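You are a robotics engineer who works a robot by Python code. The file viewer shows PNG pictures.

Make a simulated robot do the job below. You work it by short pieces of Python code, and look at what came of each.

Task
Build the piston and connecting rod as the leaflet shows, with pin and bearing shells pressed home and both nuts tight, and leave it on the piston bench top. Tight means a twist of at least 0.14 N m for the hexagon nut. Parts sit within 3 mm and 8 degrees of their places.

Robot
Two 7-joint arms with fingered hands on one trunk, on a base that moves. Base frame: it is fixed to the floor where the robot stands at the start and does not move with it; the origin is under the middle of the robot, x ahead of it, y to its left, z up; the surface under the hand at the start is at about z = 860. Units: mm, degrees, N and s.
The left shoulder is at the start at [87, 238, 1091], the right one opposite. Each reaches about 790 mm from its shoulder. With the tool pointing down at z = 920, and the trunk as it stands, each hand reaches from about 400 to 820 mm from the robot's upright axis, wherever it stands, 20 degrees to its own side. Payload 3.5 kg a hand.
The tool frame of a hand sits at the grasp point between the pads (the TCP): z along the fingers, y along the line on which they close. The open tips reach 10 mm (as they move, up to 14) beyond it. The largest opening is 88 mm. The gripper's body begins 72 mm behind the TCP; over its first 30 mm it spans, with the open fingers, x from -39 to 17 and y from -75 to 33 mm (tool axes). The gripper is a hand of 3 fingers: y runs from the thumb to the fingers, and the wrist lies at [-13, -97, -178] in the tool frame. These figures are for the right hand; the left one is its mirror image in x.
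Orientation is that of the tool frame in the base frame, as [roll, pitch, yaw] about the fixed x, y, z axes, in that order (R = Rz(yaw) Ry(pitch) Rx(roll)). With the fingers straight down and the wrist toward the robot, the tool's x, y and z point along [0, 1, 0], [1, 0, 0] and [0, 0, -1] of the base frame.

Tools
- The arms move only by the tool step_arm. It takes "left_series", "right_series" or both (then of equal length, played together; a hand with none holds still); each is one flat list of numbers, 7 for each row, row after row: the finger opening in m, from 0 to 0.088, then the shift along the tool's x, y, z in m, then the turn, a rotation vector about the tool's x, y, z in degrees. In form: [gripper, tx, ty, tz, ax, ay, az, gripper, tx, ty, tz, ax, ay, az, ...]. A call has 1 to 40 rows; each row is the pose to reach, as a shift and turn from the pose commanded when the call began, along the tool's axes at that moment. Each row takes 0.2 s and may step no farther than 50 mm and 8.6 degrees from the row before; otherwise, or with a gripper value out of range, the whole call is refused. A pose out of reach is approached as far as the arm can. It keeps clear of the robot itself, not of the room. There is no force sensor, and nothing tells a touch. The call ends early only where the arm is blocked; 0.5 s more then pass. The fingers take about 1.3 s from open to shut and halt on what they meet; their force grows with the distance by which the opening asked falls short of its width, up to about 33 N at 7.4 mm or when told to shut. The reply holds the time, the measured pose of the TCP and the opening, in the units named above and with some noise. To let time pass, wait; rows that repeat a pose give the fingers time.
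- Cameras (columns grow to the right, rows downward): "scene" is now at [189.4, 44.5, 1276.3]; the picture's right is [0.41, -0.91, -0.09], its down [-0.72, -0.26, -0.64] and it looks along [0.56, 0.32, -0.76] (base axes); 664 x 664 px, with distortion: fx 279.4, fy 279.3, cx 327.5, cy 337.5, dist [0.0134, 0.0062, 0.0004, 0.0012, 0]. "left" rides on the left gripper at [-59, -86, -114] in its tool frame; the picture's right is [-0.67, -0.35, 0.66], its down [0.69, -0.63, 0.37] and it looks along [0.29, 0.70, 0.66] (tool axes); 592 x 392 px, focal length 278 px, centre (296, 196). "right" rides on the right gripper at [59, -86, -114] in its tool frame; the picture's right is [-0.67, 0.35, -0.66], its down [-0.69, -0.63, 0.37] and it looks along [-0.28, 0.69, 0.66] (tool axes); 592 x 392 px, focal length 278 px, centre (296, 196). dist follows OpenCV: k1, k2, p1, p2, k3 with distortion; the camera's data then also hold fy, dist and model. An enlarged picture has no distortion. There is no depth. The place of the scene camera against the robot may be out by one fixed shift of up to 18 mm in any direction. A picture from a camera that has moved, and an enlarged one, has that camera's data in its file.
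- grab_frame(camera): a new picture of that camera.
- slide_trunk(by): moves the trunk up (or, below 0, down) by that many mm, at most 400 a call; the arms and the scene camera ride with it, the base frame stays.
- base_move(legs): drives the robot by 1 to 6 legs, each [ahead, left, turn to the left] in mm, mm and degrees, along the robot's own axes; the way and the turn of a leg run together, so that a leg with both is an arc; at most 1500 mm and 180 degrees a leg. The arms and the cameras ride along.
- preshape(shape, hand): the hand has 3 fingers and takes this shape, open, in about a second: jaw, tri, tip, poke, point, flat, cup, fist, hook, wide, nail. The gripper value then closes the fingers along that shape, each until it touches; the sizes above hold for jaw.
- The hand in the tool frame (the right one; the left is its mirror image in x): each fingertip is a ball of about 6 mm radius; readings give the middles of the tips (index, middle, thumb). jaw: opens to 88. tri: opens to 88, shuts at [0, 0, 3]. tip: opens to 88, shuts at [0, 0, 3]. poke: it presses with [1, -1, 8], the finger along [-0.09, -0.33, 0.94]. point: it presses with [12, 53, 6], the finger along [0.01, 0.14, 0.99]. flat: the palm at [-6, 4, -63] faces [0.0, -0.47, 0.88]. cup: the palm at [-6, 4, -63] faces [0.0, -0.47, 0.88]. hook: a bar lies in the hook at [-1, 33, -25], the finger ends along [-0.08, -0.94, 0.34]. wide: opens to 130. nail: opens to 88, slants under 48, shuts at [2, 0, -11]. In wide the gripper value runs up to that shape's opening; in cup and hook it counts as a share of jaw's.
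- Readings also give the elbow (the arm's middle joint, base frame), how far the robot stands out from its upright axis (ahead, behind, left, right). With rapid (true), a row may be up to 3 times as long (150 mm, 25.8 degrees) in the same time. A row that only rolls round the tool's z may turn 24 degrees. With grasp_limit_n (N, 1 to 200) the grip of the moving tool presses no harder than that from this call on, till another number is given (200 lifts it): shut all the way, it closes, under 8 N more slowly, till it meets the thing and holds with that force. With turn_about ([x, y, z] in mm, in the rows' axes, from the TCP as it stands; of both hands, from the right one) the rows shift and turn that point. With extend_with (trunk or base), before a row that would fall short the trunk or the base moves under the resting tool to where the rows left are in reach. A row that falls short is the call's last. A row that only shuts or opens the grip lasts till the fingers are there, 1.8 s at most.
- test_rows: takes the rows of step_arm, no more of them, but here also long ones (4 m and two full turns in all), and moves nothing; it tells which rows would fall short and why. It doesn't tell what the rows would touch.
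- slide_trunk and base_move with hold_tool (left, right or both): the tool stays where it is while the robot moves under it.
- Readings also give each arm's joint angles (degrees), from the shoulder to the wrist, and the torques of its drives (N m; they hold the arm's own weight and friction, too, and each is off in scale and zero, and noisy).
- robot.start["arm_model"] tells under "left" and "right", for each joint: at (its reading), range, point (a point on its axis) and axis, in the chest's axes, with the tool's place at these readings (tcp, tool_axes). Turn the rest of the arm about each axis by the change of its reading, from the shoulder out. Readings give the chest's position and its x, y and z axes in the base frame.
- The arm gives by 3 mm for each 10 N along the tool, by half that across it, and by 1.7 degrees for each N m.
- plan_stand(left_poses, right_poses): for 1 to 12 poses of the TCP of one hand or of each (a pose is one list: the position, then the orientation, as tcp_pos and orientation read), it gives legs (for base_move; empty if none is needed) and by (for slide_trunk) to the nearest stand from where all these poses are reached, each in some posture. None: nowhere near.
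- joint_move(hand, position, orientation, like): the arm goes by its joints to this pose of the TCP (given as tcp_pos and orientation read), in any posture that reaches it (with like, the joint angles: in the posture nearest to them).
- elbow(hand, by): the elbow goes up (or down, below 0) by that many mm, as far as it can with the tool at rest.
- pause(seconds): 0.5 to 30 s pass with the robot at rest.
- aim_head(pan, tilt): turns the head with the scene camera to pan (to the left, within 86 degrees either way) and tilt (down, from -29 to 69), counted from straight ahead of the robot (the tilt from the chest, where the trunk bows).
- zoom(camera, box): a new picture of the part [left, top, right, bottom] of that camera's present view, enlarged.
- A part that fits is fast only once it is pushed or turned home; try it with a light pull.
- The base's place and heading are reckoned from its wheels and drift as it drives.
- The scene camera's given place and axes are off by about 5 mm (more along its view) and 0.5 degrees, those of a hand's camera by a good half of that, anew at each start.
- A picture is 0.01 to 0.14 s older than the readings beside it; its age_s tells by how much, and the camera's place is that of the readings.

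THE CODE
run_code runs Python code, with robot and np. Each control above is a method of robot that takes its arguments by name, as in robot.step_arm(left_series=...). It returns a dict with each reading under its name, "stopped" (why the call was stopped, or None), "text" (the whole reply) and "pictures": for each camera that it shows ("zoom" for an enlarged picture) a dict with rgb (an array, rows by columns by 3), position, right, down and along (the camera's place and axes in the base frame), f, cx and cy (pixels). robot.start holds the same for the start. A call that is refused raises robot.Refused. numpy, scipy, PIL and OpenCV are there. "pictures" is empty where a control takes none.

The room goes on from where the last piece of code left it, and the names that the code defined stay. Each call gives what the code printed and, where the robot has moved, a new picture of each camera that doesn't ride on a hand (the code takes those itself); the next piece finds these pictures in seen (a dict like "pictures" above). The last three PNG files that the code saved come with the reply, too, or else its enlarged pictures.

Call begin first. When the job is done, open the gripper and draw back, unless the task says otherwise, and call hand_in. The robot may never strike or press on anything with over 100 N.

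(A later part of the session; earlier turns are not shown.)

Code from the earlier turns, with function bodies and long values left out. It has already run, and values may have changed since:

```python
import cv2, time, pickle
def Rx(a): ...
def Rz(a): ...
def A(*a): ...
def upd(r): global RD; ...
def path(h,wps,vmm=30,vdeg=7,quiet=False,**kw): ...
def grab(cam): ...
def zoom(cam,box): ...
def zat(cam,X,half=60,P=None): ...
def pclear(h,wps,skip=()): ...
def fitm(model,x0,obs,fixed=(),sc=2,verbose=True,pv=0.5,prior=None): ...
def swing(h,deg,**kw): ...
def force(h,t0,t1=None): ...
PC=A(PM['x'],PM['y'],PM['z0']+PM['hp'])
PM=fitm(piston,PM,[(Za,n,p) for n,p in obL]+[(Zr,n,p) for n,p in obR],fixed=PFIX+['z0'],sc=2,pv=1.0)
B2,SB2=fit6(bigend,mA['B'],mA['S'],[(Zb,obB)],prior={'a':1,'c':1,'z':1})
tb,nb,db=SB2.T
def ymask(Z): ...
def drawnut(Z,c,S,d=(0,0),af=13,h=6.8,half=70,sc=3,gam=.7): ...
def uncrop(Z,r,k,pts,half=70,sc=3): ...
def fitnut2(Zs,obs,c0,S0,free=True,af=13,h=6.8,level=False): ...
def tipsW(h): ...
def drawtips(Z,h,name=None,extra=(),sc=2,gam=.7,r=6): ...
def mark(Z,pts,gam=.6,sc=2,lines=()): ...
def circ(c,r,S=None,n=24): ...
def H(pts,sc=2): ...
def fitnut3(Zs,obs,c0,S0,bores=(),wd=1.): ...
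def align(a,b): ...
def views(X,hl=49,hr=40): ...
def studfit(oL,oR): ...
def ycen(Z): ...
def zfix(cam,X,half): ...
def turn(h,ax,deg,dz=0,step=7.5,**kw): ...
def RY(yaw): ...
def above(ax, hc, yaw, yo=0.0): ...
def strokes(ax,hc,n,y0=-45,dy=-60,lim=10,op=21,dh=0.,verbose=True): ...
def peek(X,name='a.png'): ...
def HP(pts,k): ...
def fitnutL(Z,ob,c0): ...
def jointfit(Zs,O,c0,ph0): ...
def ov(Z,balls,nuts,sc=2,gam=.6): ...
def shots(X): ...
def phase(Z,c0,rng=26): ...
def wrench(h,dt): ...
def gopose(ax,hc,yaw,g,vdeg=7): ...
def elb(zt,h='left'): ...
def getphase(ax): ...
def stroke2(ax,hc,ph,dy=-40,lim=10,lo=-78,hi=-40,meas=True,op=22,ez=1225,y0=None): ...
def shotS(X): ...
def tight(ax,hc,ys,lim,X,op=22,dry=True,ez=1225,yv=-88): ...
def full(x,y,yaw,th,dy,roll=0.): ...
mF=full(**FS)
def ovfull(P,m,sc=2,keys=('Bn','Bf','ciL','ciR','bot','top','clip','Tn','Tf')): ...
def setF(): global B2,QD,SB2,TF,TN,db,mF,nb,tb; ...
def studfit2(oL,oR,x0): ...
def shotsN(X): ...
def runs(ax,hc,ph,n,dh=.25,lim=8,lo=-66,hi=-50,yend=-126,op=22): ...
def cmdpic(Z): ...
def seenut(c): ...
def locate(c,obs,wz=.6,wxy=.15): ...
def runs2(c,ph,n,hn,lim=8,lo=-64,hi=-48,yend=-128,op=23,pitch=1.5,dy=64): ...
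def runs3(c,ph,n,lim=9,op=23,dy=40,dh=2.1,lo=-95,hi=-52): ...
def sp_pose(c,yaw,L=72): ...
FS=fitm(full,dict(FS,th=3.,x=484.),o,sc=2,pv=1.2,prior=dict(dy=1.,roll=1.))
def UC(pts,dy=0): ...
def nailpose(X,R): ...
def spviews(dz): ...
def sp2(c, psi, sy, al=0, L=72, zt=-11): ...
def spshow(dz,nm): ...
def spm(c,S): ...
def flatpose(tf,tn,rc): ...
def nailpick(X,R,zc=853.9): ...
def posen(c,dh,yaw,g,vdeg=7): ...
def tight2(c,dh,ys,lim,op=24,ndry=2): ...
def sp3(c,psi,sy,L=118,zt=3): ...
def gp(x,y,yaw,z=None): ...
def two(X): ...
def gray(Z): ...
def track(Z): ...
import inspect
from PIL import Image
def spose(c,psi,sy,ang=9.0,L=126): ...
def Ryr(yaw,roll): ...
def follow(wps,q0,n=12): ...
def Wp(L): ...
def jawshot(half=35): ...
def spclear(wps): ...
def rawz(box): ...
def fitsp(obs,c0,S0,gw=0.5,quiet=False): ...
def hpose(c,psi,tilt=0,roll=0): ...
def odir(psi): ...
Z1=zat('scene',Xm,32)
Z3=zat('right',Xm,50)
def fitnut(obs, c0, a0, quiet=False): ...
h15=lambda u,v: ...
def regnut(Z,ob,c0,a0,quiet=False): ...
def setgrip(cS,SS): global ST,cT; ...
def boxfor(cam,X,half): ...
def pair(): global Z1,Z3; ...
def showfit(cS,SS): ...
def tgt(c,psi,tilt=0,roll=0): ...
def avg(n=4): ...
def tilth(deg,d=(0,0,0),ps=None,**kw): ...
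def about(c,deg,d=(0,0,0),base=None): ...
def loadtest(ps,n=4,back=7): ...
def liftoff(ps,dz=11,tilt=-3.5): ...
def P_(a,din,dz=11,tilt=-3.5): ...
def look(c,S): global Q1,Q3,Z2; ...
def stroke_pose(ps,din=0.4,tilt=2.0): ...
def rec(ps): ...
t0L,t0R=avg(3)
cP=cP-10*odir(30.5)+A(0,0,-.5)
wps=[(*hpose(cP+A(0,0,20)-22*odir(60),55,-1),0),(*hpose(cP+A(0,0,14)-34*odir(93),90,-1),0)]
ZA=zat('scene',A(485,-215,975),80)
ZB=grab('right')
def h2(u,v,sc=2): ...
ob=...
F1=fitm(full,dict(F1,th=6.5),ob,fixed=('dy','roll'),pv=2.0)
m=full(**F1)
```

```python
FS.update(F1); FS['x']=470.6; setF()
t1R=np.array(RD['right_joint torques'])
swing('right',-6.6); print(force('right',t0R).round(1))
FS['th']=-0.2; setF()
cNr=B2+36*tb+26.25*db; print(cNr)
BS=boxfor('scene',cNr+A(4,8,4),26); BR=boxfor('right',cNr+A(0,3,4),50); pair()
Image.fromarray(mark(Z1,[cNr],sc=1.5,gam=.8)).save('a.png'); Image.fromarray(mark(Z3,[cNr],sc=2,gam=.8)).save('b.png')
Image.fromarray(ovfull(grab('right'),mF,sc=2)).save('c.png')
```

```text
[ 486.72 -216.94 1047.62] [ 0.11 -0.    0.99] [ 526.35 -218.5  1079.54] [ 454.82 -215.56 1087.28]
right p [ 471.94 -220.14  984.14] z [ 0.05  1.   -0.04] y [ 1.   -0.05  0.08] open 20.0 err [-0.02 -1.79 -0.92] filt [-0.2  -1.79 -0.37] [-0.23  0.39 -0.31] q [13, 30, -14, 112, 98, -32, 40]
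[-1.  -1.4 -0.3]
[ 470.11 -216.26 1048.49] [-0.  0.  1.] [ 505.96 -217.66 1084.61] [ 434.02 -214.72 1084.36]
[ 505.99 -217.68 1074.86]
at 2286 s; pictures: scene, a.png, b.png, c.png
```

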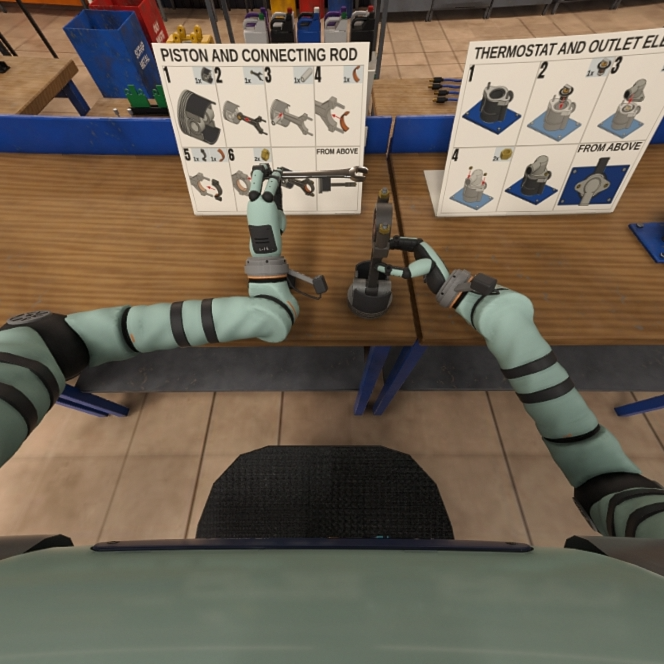

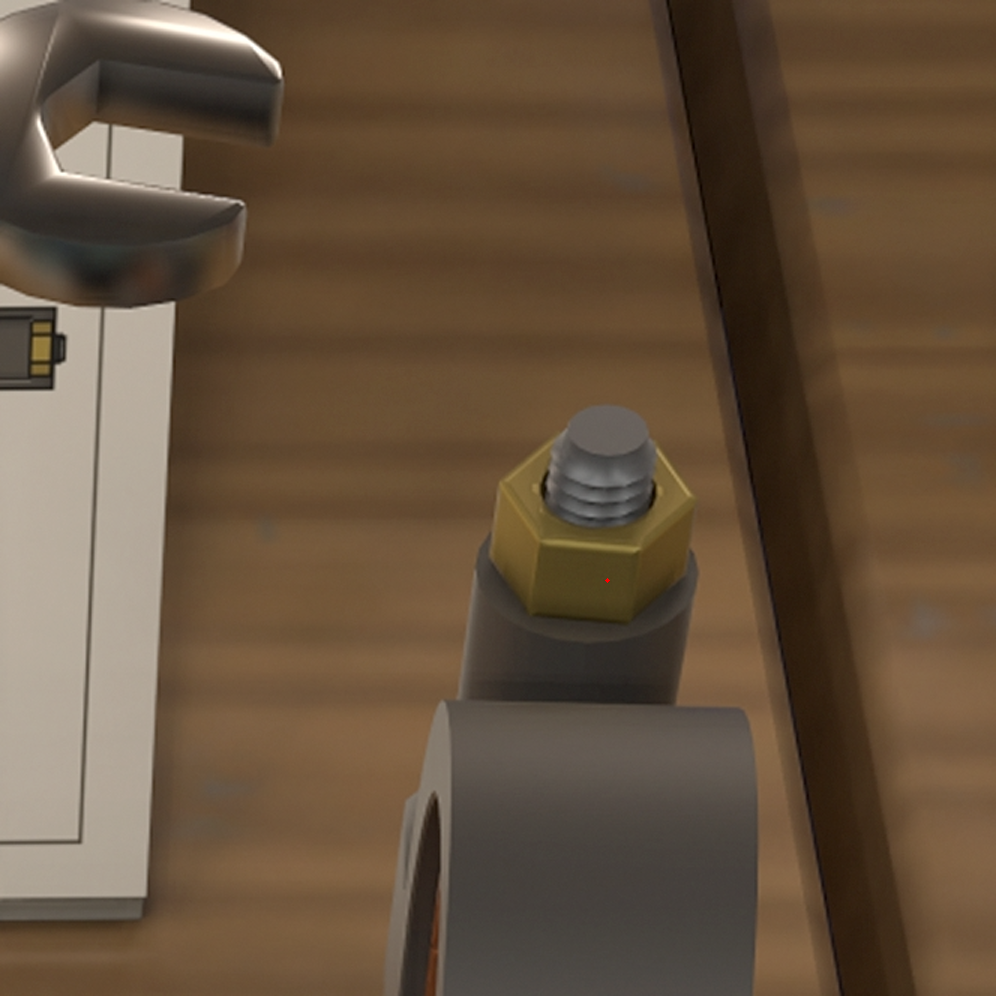

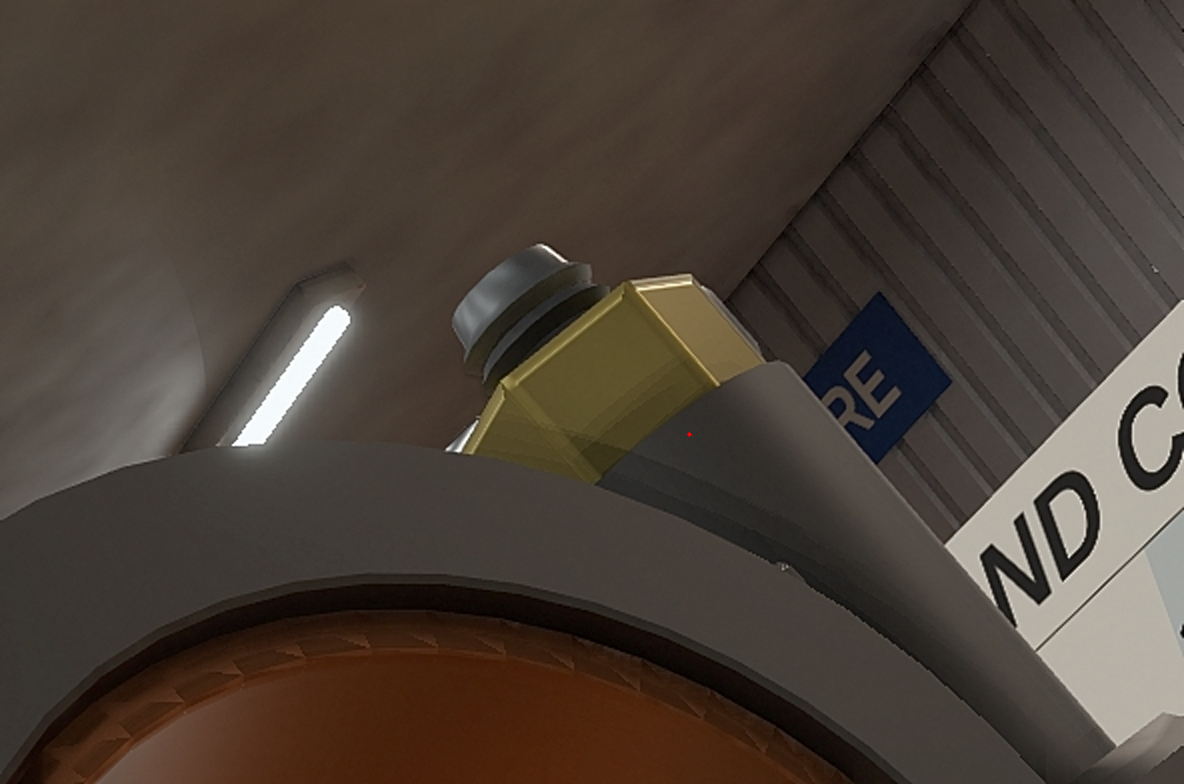

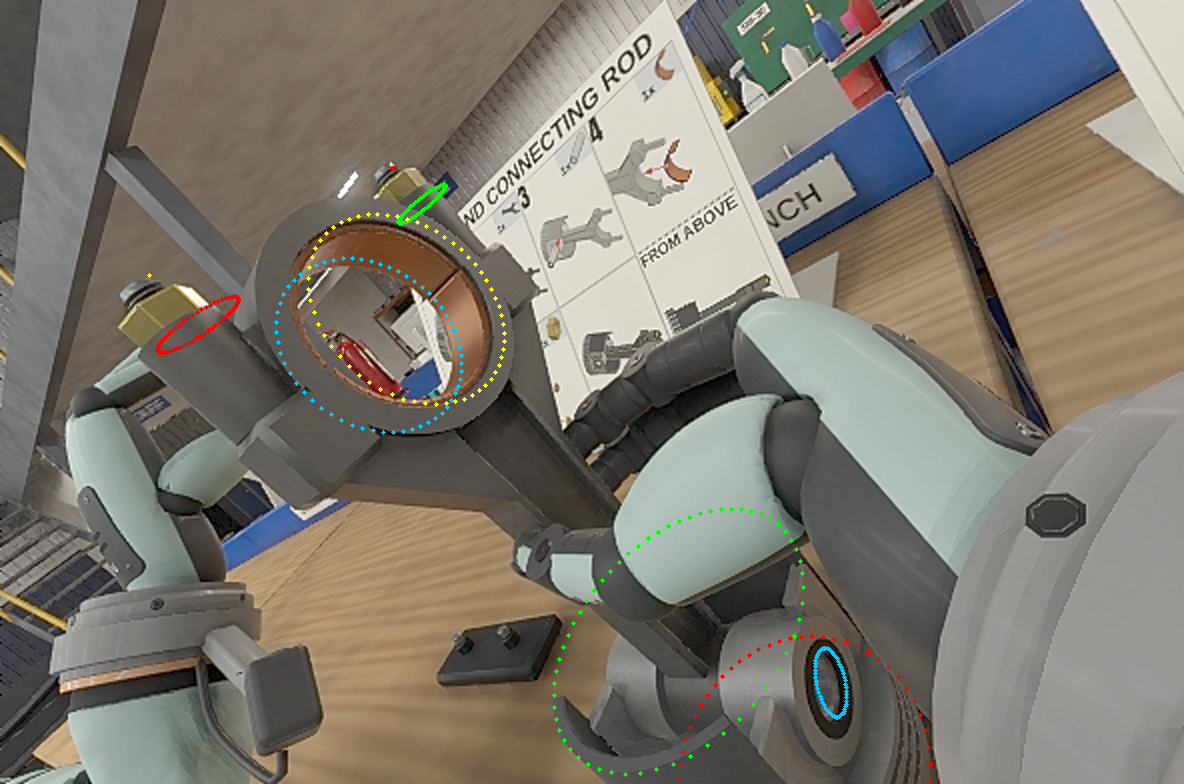

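```python
NS=[(1,1,h15(499,484)),(2,1,h15(538,542)),(3,1,h15(641,549)),(4,1,h15(695,497)),(2,0,h15(530,614)),(3,0,h15(633,622))]
NR=[(3,1,h2(502,384)),(4,1,h2(629,282)),(5,1,h2(691,275)),(4,0,h2(720,386))]
cNr=A(505.5,-215.6,1075.0)
Q1,a1_=regnut(Z1,NS,cNr,18); Q3,a3_=regnut(Z3,NR,cNr,18); A0=(a1_+a3_)/2
Z2=zoom('left',[492,50,592,116]); Image.fromarray(mark(Z2,[],sc=2,gam=.8)).save('c.png')
obs=[(Q1,'cnb',h15(60,172)),(Q1,'cfb',h15(100,62)),(Q1,'tnb',h15(243,202)),(Q1,'tfb',h15(278,78)),(Q1,'cf',h15(96,121)),(Q1,'tf',h15(270,145))]
cS,SS=fitsp(obs,cNr+A(25,33,14),Rz(90+180)@Rx(180),gw=.3); showfit(cS,SS)
```

```text
reg rms 0.17 shift [-0.6  4.2] corner dir 21.8
reg rms 0.18 shift [2. 2.] corner dir 18.3
rms 0.18 c [ 530.5 -180.7 1089.2] shank [-0.02 -1.    0.02] normal [ 0.09 -0.02 -1.  ] in tool [-124.9  -17.     7.9] grip err [-0.5  0.1 -0.5]
rel [25.  34.9 14.2] psi 89.0 pitch 0.9 roll -5.3
at 2286 s; pictures: c.png, a.png
```

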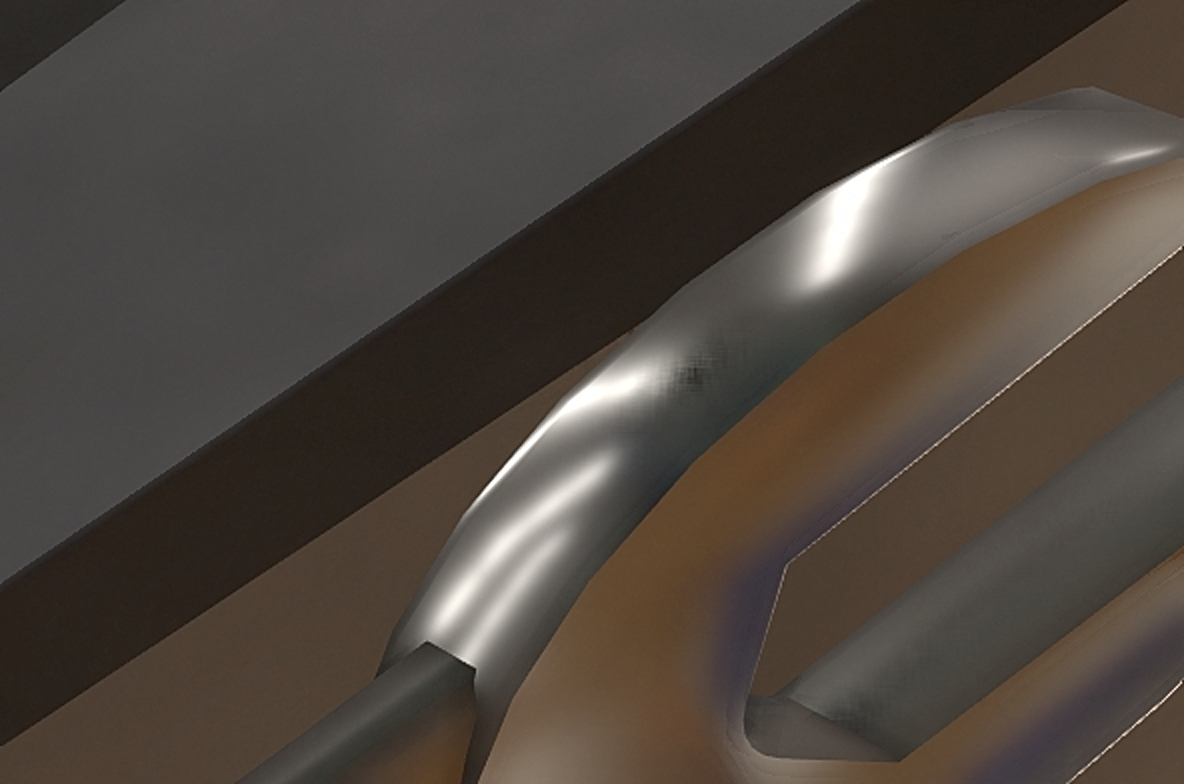

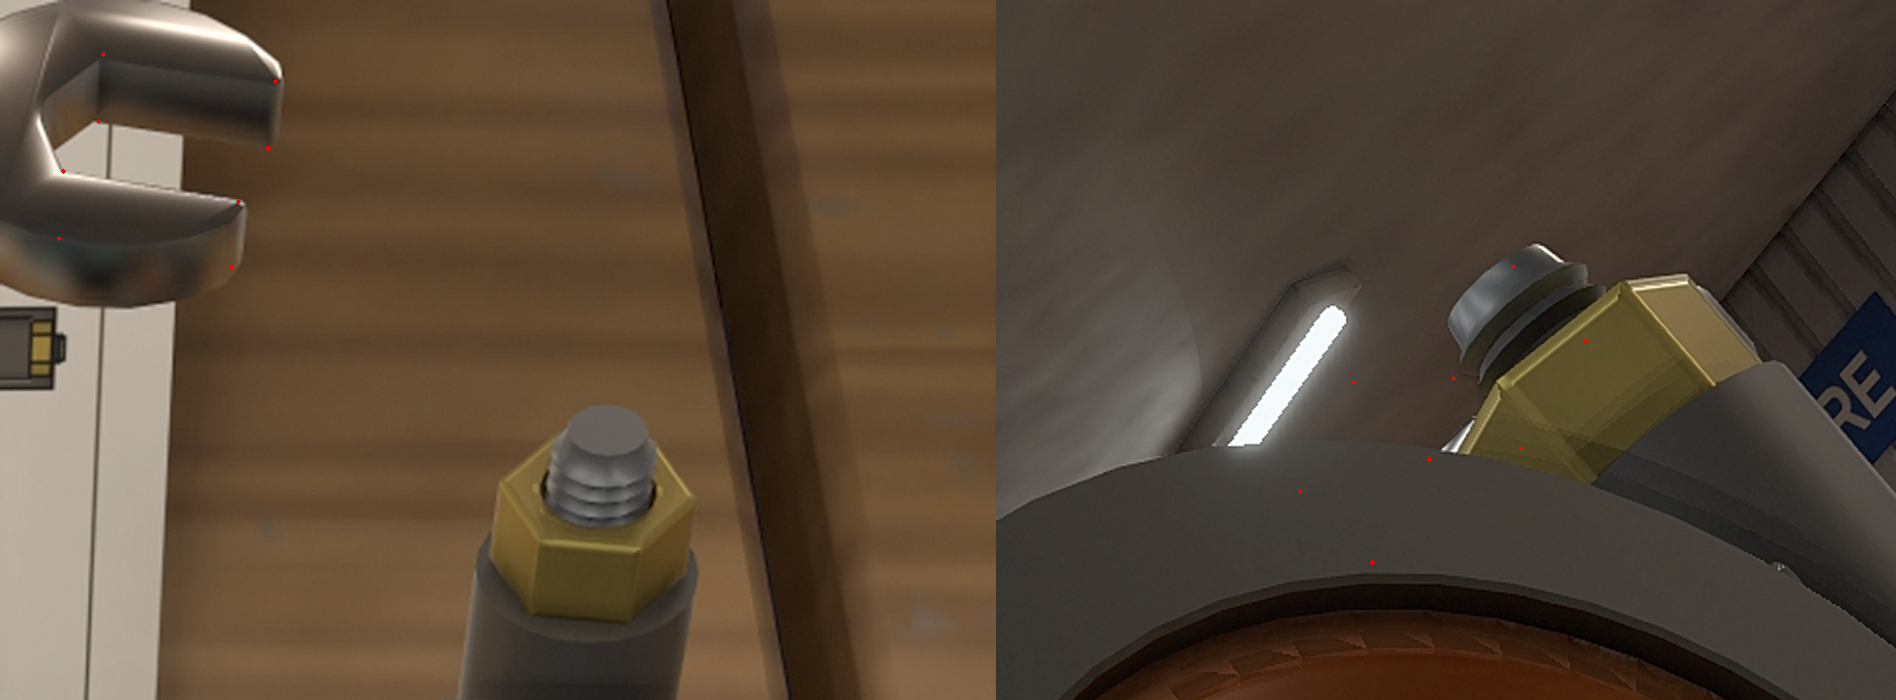

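```python
obl=[(Z2,'cn',h2(788,564)),(Z2,'cf',h2(900,760)),(Z2,'cfb',h2(775,697))]
cS,SS=fitsp(obs+obl,cS,SS,gw=.3); showfit(cS,SS); setgrip(cS,SS)
psi=A0+75; print(psi)
c2=cNr-18*odir(psi)+A(0,0,2.5)
wps=[(*hpose(cNr-26*odir(psi)+A(0,0,8),psi),0),(*hpose(c2,psi),0)]; print(pclear('left',wps))
path('left',wps,vmm=5,vdeg=2)
look(*tgt(c2,psi))
```

```text
rms 0.42 c [ 537.3 -181.2 1085.3] shank [ 0.03 -1.   -0.02] normal [ 0.09  0.02 -1.  ] in tool [-124.2  -21.9   14.1] grip err [ 0.8 -0.3 -0.1]
rel [31.8 34.4 10.3] psi 91.5 pitch -1.1 roll -5.0
95.07684824994152
(51.8, 'piston')
left p [ 496.7   -71.56 1077.59] z [ 1.   -0.01  0.07] y [-0.06  0.16  0.99] open 0.5 err [ 0.77  0.92 -2.08] filt [ 0.31  0.88 -1.09] [ 0.2  -0.26 -0.11] q [48, 31, -70, 111, 64, 108, -114]
[[-6.7, 2.8, 3.0], [8.1, 4.5, 2.9], [-0.1, -8.1, 1.8]]
at 2289 s; pictures: scene, a.png, b.png, c.png
```

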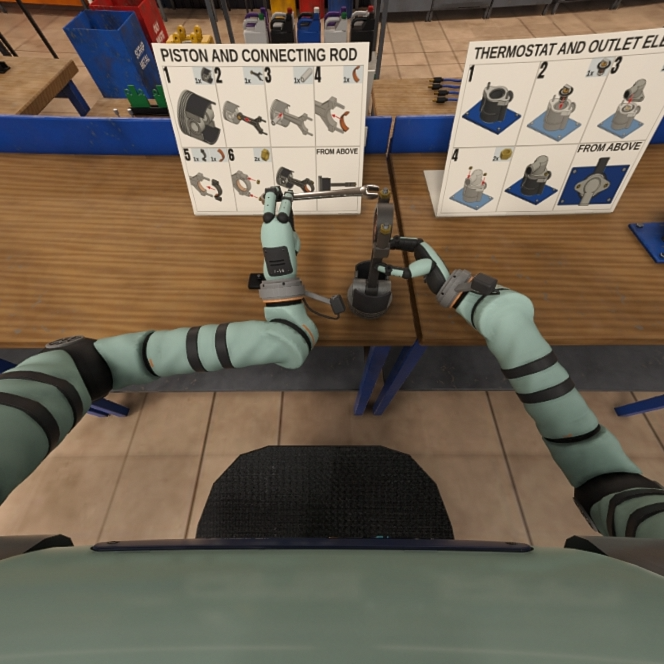

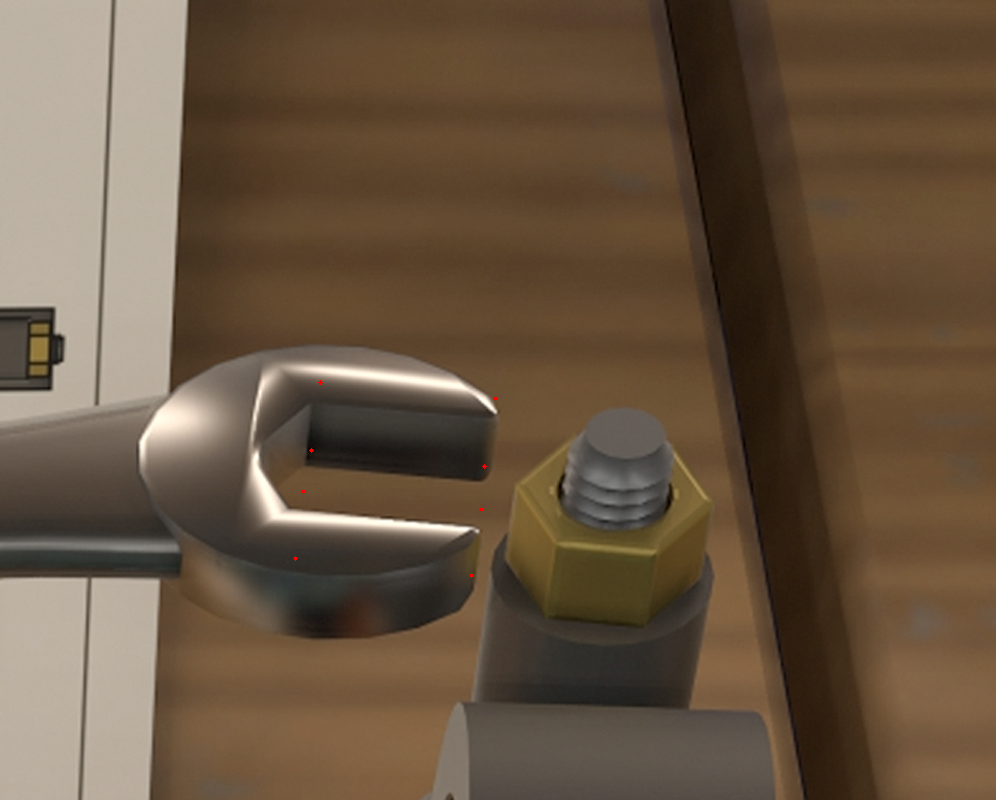

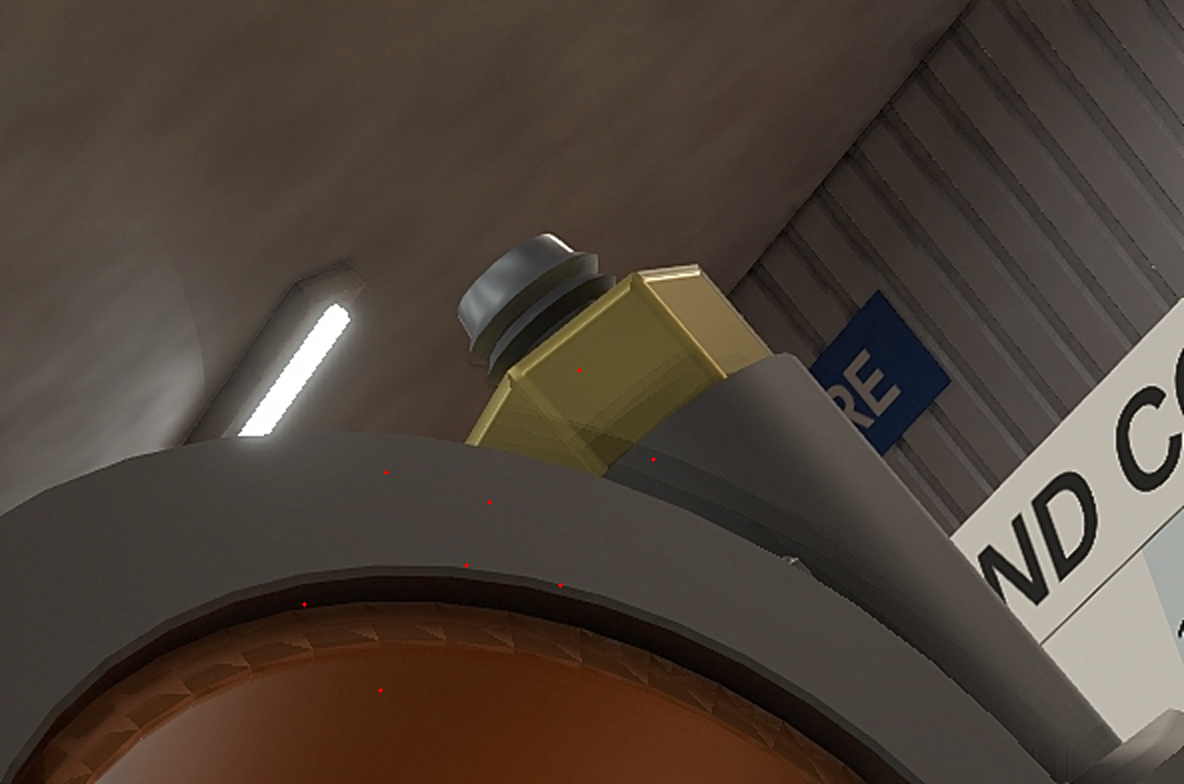

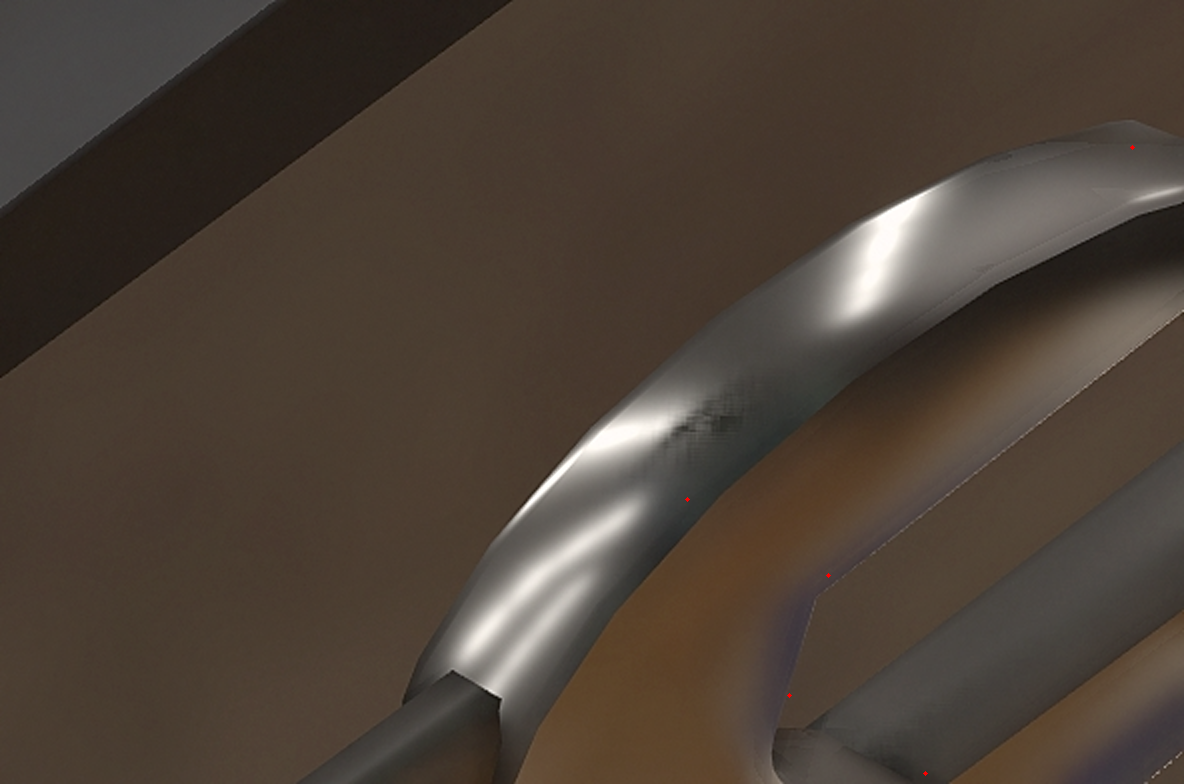

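```python
NS=[(k,t,uv+A(16,2)/1.5) for k,t,uv in NS]; NR=[(k,t,uv+A(7,-9)/2) for k,t,uv in NR]
cNr=cNr+A(0,-1.2,0)
Q1,a1_=regnut(Z1,NS,cNr,A0); Q3,a3_=regnut(Z3,NR,cNr,A0)
obs=[(Q1,'cnb',h15(288,509)),(Q1,'cfb',h15(310,404)),(Q1,'tnb',h15(478,530)),(Q1,'tfb',h15(494,413)),(Q1,'cf',h15(305,466)),(Q1,'tf',h15(485,479))]
obl=[(Z2,'cn',h2(816,596)),(Z2,'cfb',h2(805,728))]
cS,SS=fitsp(obs+obl,c2,Rz(psi+180)@Rx(180),gw=.3); showfit(cS,SS); print((cS-(cNr-18*odir(psi))).round(1))
assert np.linalg.norm(cS-c2)<3.5
setgrip(cS,SS); t0R=np.array(RD['right_joint torques'])
cP=cNr+A(0,0,2.6)
path('left',[(*hpose(cP-16*odir(psi),psi),0),(*hpose(cP-9*odir(psi),psi),0)],vmm=2.5,vdeg=2)
look(*tgt(cP-9*odir(psi),psi)); print(force('right',t0R).round(1))
```

```text
reg rms 0.17 shift [-0.9  4.1] corner dir 21.8
reg rms 0.19 shift [1.5 2.5] corner dir 18.7
rms 0.24 c [ 508.3 -197.4 1076.5] shank [ 0.08 -1.    0.  ] normal [-0.01 -0.01 -1.  ] in tool [-123.9  -21.4   13.1] grip err [ 0.5  0.2 -0.3]
rel [ 2.8 19.4  1.5] psi 94.8 pitch 0.2 roll 0.6
[-0.3  1.7  1.5]
left p [ 494.75  -82.89 1079.52] z [ 1.   -0.    0.07] y [-0.07  0.15  0.99] open 0.5 err [ 0.2  -0.83 -0.26] filt [ 0.27  0.16 -0.74] [ 0.11 -0.1   0.17] q [48, 28, -69, 110, 63, 108, -116]
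[[-6.7, 2.8, 3.0], [8.1, 4.5, 2.9], [0.7, -7.3, 1.7]]
[ 0.5  3.9 -0.3]
at 2290 s; pictures: scene, a.png, b.png, c.png
```

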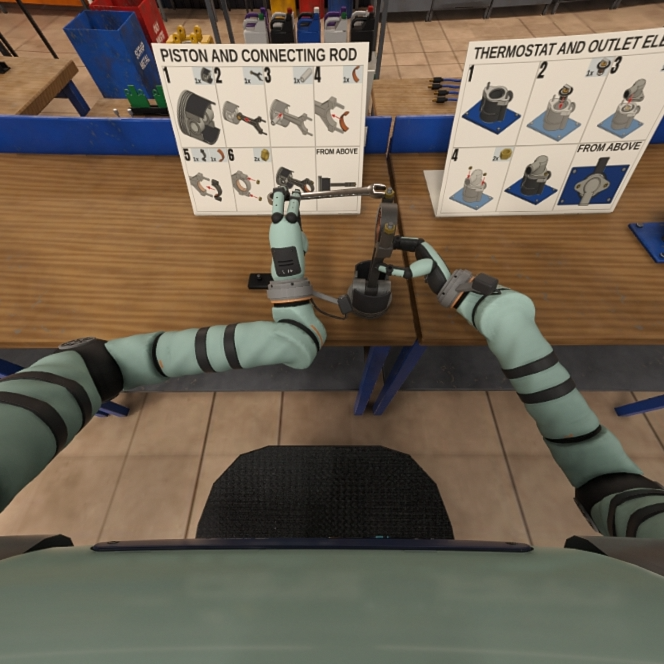

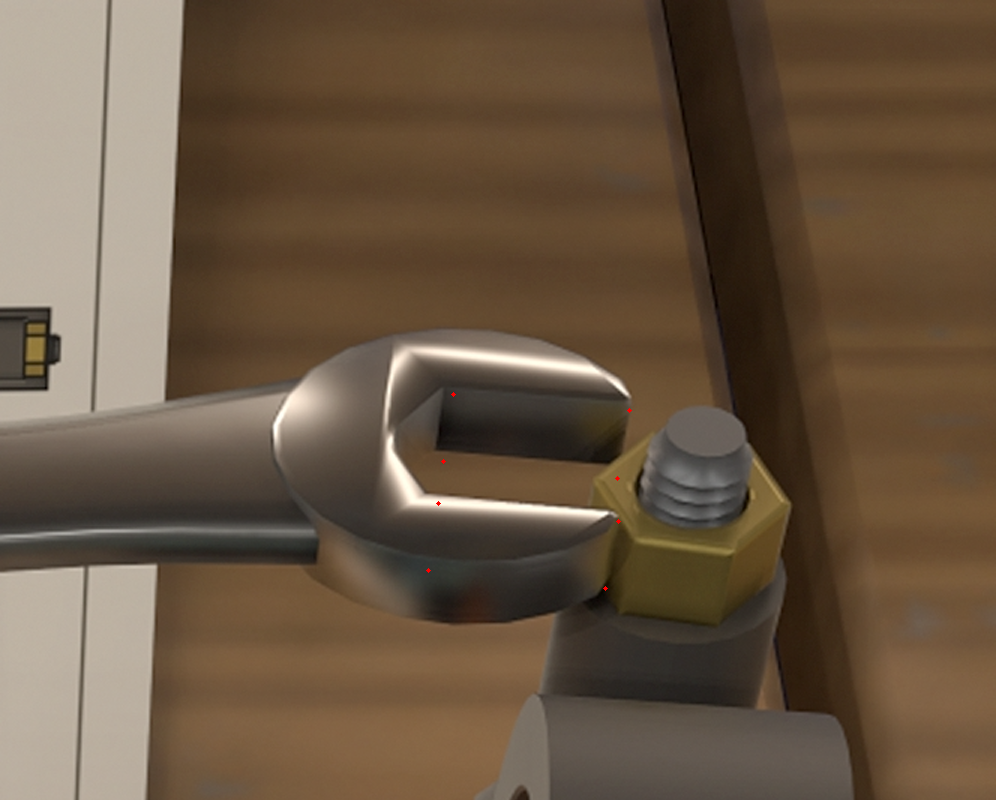

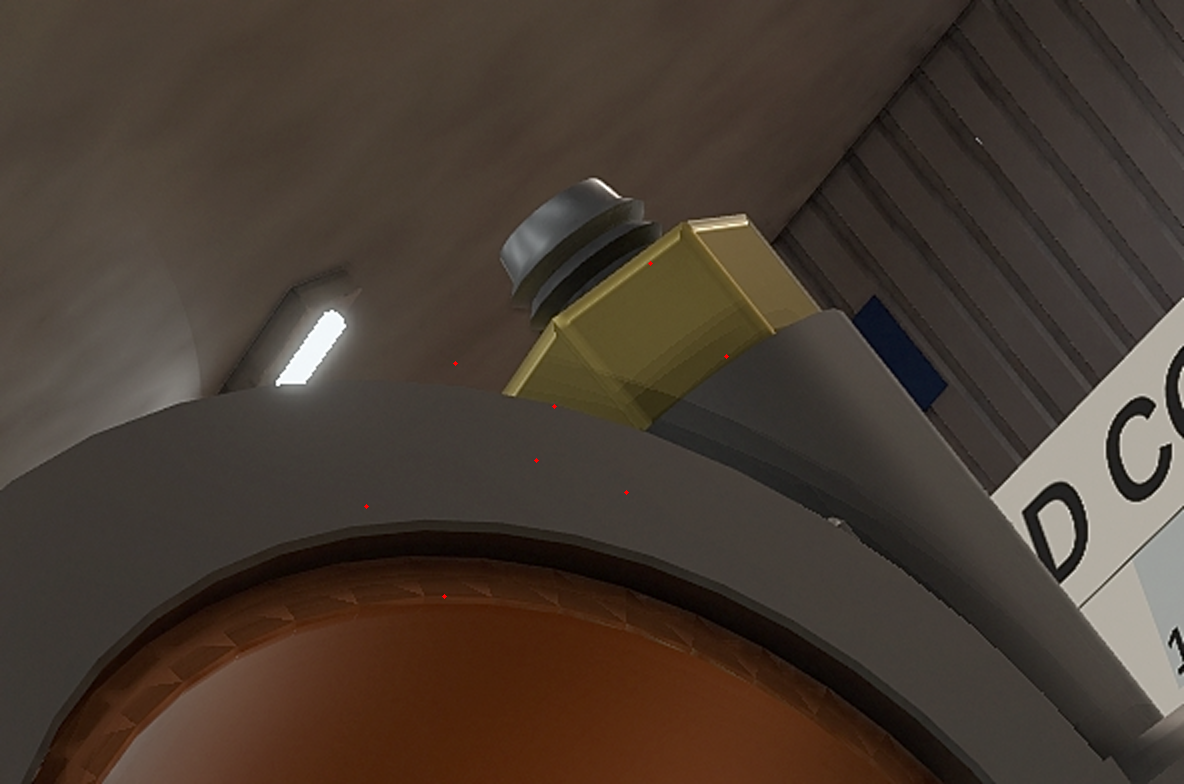

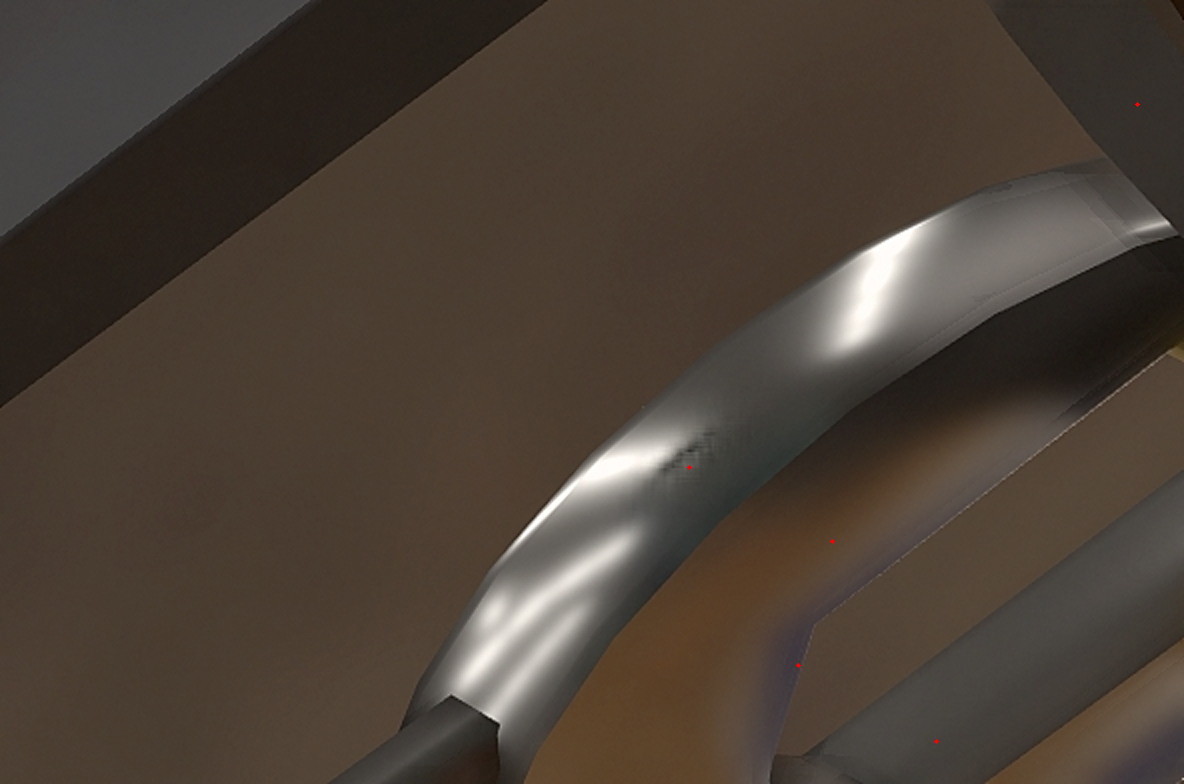

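```python
c2=cNr-17.5*odir(psi)+A(-2,0,2.8)
path('left',[(*hpose(cP-15*odir(psi),psi),0),(*hpose(c2,psi),0)],vmm=2.5,vdeg=2)
look(*tgt(c2,psi)); print(force('right',t0R).round(1))
```

```text
left p [ 493.74  -74.77 1079.86] z [ 1.   -0.    0.07] y [-0.07  0.15  0.99] open 0.5 err [-1.03 -0.54 -0.36] filt [-0.2 -0.1 -0.6] [ 0.01 -0.1   0.07] q [48, 30, -69, 111, 63, 108, -115]
[[-6.7, 2.8, 3.0], [8.1, 4.5, 2.9], [0.3, -8.2, 2.0]]
[0.3 0.1 0.1]
at 2291 s; pictures: scene, a.png, b.png, c.png
```

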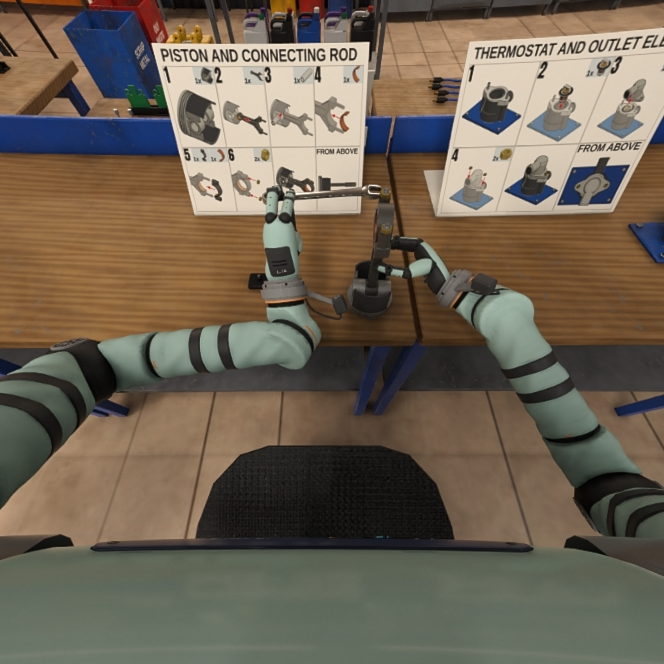

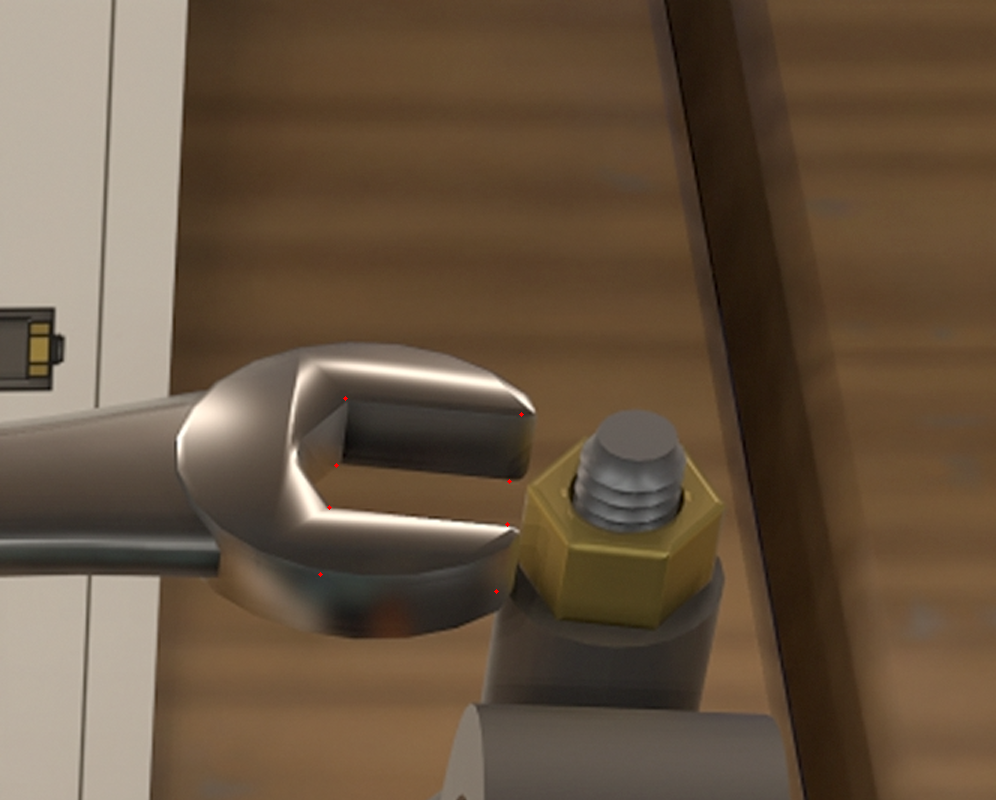

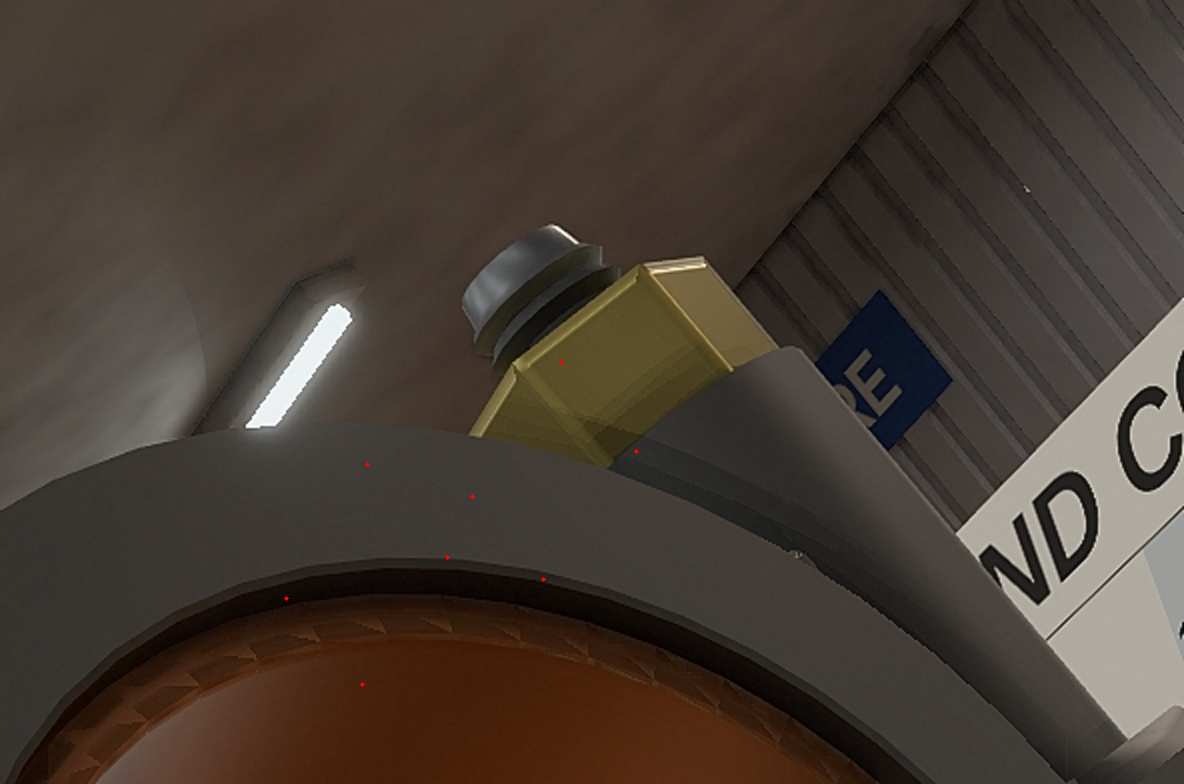

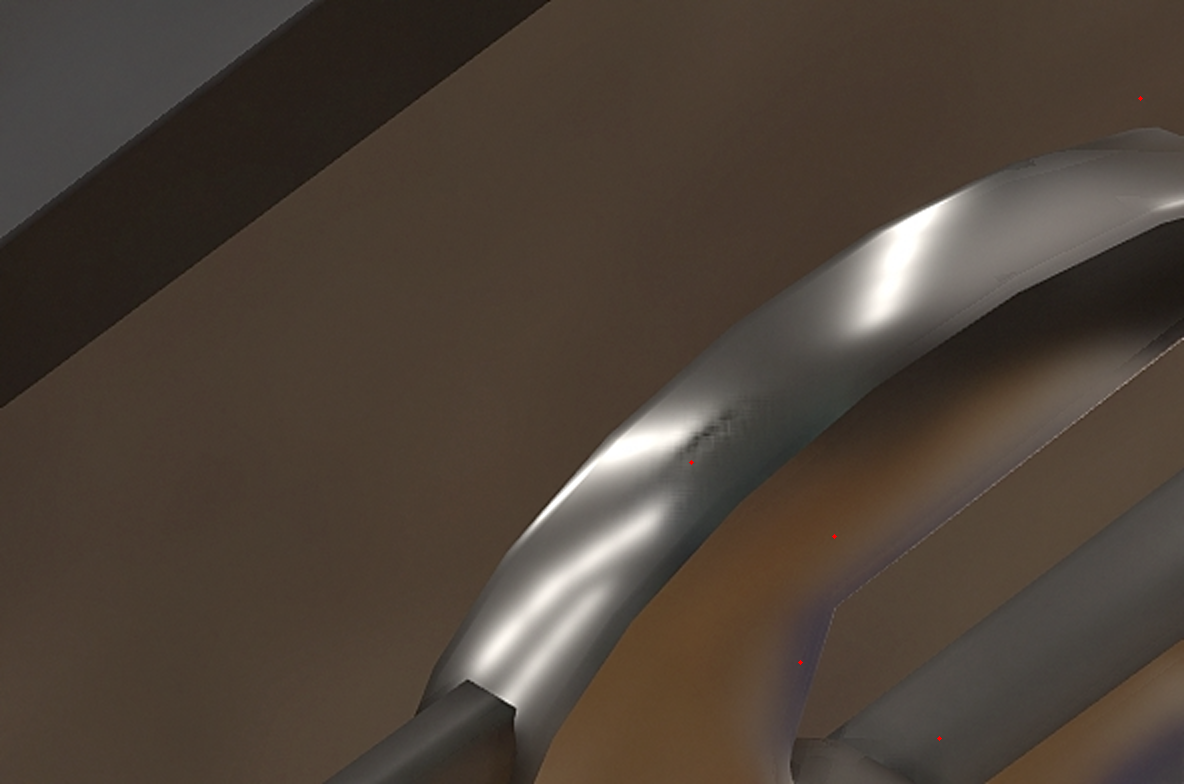

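```python
cP=cNr+A(-3.2,-.8,3.8); t0R=np.array(RD['right_joint torques'])
def studpos(Z,T=None):
    g=gray(Z); r=cv2.matchTemplate(g,TS,cv2.TM_CCOEFF_NORMED); _,m,_,l=cv2.minMaxLoc(r); return A(l[0],l[1],0)[:2],round(m,2)
TS=gray(Z1)[265:345,385:465].copy(); s0=studpos(Z1)[0]
for d in (16,13.5,11,8.5):
    path('left',[(*hpose(cP-d*odir(psi),psi),0)],vmm=2.5,vdeg=2,quiet=True); pair(); s,m_=studpos(Z1); print(d,(s-s0)/8.5,m_,force('right',t0R).round(1))
    if np.linalg.norm(s-s0)>12: break
look(*tgt(cP-d*odir(psi),psi))
```

```text
16 [0.12 0.  ] 1.0 [ 0.3 -0.1 -0.1]
13.5 [0.12 0.  ] 0.99 [ 0.8  0.4 -0.2]
11 [0.   0.12] 0.95 [ 0.8  0.7 -0.1]
8.5 [0.24 0.  ] 0.94 [ 0.3  0.6 -0.1]
[[-6.7, 2.8, 3.0], [8.1, 4.5, 2.9], [0.3, -8.2, 2.0]]
at 2294 s; pictures: scene, a.png, b.png, c.png
```

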